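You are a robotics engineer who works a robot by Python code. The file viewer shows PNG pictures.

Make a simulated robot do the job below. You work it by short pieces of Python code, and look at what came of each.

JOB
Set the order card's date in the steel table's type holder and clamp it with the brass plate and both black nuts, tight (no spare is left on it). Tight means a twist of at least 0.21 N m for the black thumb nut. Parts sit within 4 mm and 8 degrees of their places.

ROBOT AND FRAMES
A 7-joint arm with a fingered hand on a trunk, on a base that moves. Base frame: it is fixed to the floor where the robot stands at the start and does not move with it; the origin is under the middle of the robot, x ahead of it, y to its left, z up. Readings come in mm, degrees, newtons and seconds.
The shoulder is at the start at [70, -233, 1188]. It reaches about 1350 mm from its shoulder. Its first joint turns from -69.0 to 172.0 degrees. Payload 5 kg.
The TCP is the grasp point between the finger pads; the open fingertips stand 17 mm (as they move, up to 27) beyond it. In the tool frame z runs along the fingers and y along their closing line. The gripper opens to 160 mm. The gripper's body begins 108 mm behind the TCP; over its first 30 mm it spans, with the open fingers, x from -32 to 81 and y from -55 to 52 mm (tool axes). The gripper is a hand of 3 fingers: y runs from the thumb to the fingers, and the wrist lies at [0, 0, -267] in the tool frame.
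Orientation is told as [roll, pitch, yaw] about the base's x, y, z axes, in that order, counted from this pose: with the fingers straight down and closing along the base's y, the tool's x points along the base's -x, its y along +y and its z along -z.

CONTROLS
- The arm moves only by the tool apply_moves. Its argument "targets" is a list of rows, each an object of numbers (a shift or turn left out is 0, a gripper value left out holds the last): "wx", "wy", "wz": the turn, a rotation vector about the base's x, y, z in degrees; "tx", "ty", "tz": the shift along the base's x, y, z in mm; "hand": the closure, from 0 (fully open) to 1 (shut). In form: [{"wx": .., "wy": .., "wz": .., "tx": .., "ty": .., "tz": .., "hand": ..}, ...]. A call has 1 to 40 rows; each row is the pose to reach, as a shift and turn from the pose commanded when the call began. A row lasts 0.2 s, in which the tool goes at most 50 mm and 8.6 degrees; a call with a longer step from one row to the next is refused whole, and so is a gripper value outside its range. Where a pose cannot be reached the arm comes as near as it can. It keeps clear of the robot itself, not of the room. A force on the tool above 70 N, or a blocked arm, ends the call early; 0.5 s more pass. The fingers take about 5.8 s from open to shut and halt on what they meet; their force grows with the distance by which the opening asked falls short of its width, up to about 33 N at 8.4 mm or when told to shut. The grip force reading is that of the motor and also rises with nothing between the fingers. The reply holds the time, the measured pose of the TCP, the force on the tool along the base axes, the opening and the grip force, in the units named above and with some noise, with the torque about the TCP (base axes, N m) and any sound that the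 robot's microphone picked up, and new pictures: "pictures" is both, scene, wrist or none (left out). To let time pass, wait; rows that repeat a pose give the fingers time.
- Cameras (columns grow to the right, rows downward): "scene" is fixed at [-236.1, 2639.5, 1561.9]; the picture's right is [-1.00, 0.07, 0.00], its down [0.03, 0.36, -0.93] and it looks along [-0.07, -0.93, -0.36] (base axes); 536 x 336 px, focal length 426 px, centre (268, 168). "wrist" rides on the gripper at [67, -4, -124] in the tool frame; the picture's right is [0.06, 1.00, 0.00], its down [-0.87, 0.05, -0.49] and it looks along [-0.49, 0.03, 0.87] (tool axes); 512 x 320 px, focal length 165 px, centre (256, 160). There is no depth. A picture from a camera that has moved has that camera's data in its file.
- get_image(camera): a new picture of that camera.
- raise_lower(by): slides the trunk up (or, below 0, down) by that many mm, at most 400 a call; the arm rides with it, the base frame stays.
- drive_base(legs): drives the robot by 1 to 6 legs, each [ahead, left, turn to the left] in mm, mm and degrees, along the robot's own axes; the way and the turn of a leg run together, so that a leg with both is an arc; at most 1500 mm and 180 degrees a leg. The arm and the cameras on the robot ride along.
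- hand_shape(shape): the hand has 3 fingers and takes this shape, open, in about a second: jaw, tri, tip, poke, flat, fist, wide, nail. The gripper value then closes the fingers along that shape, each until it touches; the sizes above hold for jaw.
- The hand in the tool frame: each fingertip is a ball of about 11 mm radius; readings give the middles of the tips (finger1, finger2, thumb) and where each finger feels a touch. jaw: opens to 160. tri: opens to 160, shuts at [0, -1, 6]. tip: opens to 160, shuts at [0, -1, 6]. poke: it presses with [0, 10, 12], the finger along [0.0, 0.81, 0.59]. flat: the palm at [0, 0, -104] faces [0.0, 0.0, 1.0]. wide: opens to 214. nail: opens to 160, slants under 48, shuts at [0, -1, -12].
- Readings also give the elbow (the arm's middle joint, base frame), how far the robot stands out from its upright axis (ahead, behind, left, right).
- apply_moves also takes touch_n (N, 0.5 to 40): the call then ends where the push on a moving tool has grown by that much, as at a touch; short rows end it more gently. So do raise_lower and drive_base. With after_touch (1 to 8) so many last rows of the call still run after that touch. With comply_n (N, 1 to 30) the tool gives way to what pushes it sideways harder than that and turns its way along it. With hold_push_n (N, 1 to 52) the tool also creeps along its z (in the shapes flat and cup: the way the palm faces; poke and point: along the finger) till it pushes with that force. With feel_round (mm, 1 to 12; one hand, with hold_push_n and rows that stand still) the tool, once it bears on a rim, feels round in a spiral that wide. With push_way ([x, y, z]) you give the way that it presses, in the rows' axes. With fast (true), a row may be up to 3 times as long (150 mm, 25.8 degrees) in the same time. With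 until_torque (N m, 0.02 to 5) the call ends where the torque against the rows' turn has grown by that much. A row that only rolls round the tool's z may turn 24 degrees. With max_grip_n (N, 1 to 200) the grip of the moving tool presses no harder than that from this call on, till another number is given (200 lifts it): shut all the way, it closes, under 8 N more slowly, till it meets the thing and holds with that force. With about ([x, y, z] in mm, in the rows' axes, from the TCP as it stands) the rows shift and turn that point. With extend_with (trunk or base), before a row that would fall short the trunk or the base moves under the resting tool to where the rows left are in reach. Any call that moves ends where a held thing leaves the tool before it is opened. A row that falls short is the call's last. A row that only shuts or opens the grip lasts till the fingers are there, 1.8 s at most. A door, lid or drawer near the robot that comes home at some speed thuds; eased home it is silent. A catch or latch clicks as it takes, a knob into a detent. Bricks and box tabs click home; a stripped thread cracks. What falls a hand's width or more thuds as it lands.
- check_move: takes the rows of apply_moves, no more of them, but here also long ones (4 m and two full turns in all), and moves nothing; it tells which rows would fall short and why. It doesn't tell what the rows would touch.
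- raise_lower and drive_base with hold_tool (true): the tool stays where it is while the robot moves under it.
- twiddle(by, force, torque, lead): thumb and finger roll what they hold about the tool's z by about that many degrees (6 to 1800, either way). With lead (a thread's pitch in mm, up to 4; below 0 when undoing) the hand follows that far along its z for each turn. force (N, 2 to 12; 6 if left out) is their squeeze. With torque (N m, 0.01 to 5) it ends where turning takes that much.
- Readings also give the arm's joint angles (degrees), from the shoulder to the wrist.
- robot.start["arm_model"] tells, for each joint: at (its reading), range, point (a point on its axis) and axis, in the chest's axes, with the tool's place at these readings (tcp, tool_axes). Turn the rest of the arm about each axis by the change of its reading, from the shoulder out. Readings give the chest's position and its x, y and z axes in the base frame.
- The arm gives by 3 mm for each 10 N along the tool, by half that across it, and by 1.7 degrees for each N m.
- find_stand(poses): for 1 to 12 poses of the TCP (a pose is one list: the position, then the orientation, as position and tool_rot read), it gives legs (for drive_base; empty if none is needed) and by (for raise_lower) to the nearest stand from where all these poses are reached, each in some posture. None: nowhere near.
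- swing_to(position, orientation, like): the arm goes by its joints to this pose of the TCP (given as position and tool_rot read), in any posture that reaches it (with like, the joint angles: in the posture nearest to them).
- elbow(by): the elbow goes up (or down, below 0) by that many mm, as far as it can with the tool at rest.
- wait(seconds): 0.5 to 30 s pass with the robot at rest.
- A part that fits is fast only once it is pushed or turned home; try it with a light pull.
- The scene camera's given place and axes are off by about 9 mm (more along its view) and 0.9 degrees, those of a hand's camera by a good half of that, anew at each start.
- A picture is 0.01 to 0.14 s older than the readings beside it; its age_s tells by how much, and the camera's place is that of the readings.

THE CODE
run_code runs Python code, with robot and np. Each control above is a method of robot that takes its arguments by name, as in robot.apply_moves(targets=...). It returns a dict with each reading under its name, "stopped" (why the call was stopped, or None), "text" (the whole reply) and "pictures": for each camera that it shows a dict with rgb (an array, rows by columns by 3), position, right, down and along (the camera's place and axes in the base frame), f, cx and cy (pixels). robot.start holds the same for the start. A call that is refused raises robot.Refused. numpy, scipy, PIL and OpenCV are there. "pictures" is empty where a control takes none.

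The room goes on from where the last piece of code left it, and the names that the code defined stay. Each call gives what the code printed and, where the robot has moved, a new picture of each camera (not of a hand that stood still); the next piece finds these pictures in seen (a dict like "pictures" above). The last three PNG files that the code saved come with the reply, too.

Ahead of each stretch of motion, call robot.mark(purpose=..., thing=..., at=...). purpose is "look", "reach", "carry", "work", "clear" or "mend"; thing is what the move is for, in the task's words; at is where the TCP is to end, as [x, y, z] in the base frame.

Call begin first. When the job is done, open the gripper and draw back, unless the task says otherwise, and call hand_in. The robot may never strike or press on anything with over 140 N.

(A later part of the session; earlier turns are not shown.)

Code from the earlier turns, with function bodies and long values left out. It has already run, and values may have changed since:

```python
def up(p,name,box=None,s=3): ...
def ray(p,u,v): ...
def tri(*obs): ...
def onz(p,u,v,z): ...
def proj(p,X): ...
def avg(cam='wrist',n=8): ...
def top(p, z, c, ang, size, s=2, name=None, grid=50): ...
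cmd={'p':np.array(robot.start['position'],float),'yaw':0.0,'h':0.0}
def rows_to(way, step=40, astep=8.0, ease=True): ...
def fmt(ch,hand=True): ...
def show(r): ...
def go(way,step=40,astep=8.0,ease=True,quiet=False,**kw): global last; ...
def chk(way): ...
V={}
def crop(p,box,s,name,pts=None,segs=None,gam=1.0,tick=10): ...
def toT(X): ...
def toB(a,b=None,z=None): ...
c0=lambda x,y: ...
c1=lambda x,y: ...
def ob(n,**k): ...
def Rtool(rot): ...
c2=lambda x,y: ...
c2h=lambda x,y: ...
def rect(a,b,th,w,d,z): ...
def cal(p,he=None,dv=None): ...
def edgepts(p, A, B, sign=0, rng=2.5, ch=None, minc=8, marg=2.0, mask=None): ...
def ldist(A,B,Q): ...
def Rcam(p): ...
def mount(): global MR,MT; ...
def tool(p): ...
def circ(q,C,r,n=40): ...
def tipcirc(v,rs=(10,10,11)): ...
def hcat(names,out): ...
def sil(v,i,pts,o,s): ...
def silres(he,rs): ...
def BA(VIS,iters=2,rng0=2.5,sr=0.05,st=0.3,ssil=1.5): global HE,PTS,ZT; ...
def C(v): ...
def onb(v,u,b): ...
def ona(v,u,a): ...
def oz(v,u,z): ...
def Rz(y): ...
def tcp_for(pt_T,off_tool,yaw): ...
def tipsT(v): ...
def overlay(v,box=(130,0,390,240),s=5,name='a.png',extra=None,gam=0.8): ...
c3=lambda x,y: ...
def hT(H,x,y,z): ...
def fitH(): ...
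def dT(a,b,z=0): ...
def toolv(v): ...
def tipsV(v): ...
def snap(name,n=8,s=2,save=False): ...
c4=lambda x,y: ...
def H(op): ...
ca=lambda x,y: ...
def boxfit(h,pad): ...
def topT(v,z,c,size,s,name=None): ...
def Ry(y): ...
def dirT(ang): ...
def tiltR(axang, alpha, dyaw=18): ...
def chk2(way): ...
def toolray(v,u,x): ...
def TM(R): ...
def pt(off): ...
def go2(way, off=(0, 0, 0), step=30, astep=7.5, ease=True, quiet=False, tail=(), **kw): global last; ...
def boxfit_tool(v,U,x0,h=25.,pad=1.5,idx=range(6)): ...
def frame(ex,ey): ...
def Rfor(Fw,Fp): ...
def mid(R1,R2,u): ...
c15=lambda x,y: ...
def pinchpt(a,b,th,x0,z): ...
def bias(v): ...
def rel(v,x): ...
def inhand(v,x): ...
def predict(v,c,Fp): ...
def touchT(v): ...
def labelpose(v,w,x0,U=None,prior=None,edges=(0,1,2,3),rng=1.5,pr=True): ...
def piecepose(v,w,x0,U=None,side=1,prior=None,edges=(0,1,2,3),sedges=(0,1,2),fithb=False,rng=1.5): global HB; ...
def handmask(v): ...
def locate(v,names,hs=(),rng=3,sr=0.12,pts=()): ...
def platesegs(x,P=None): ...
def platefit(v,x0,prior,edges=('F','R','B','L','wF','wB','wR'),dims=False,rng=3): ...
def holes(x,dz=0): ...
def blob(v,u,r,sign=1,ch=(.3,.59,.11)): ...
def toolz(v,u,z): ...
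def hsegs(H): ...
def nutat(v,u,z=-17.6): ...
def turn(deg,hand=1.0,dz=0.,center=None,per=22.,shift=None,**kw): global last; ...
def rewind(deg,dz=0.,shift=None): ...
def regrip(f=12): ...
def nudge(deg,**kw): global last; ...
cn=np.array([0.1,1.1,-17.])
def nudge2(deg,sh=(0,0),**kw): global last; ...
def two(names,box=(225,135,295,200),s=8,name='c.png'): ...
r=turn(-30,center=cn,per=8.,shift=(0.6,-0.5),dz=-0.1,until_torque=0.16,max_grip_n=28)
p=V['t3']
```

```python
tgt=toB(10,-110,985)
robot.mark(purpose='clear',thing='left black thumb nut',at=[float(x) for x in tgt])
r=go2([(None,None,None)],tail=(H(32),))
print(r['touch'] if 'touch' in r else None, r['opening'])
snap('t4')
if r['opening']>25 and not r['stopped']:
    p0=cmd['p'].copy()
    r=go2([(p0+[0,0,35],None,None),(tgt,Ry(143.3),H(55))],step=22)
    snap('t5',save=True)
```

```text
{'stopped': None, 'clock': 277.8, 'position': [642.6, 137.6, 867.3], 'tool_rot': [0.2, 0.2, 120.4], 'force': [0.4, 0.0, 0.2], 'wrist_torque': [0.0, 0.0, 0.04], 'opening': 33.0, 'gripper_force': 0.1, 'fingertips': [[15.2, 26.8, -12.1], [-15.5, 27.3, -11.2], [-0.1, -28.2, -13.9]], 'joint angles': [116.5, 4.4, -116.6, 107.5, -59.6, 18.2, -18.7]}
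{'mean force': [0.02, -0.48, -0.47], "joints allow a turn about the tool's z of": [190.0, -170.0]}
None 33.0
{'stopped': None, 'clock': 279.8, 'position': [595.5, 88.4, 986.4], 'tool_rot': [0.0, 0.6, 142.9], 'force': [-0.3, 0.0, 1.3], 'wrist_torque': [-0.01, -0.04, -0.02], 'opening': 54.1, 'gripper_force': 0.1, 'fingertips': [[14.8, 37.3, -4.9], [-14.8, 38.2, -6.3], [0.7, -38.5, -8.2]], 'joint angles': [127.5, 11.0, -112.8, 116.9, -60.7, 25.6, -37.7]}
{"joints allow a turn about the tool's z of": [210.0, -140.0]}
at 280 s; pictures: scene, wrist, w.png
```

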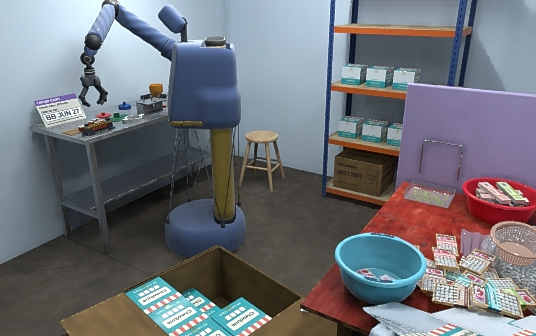

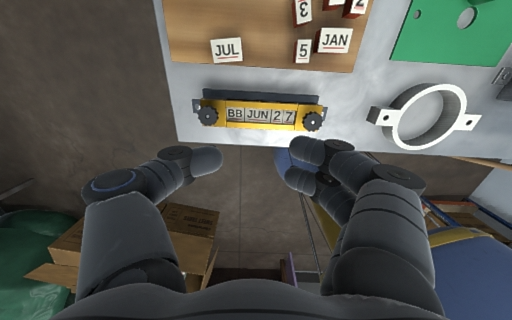

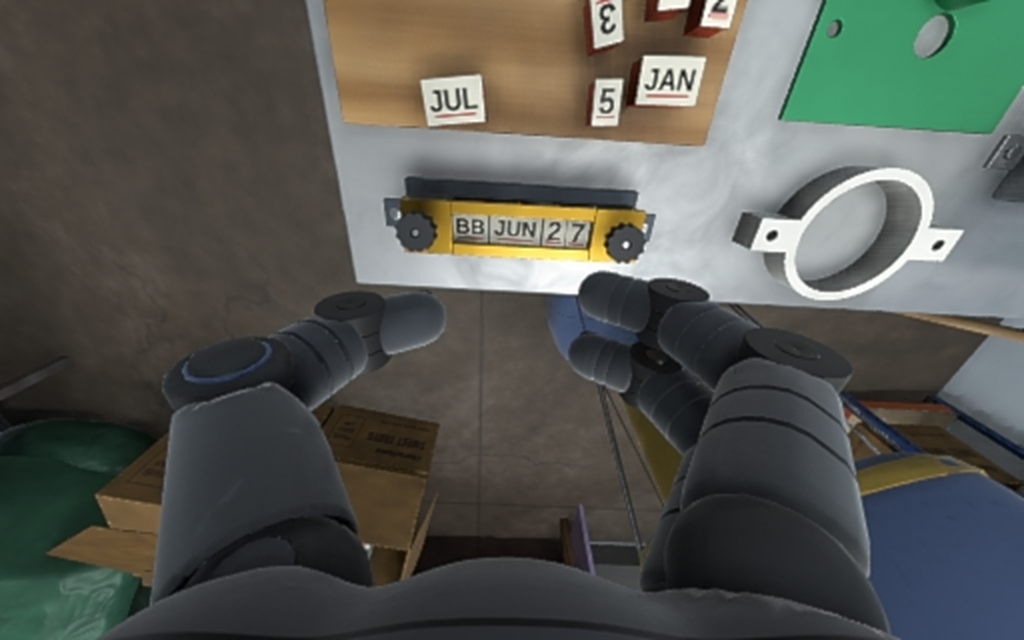

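```python
p=V['t5'];crop(p,(180,75,340,145),7,'c.png')
s=avg('scene');crop(s,(20,60,180,150),7,'s.png')
```

```text
at 280 s; pictures: c.png, s.png
```

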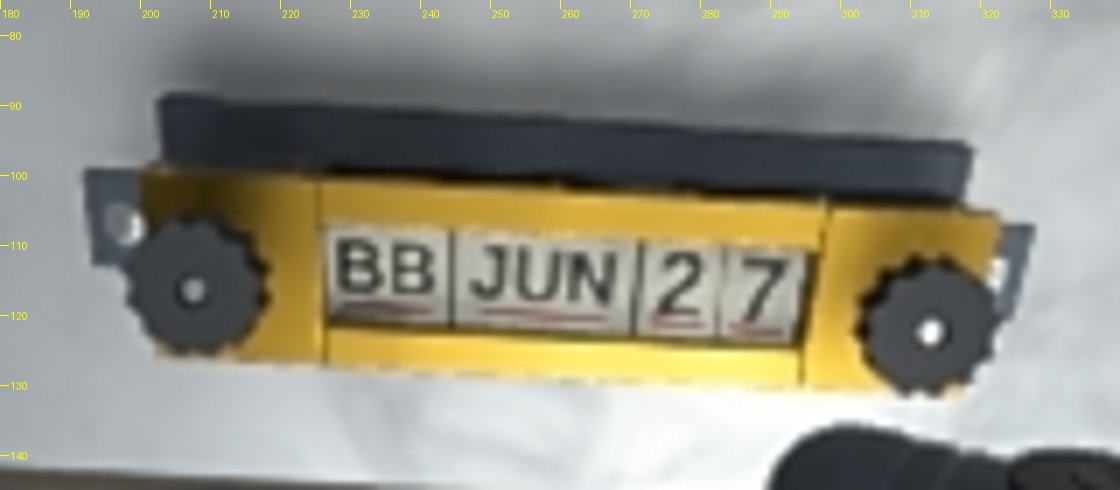

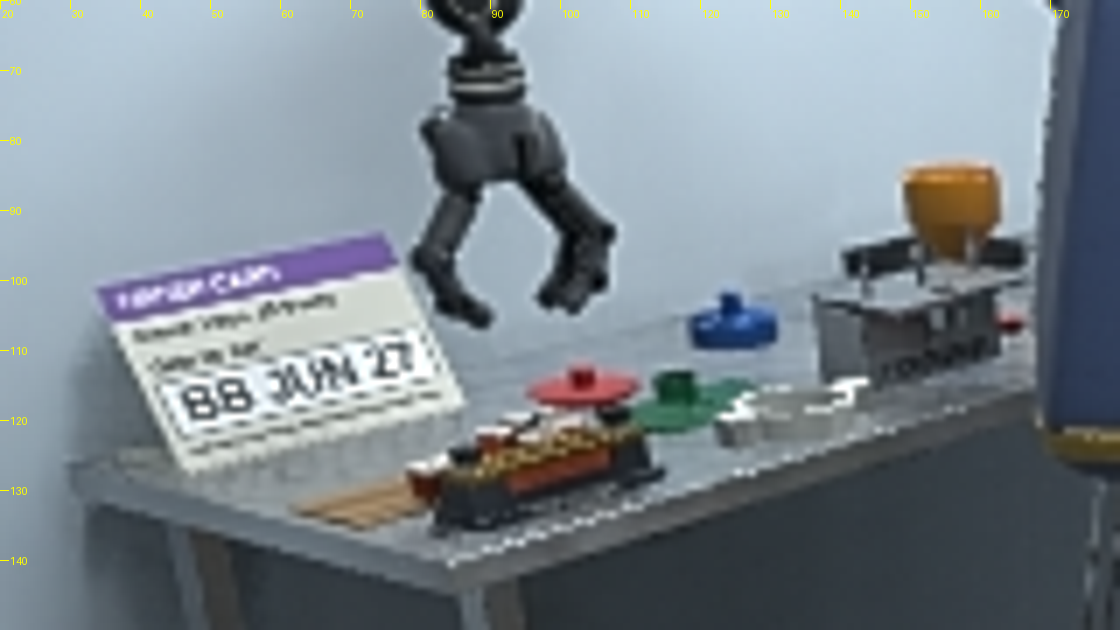

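Request:
hand_in()

```text
Handed in.
```

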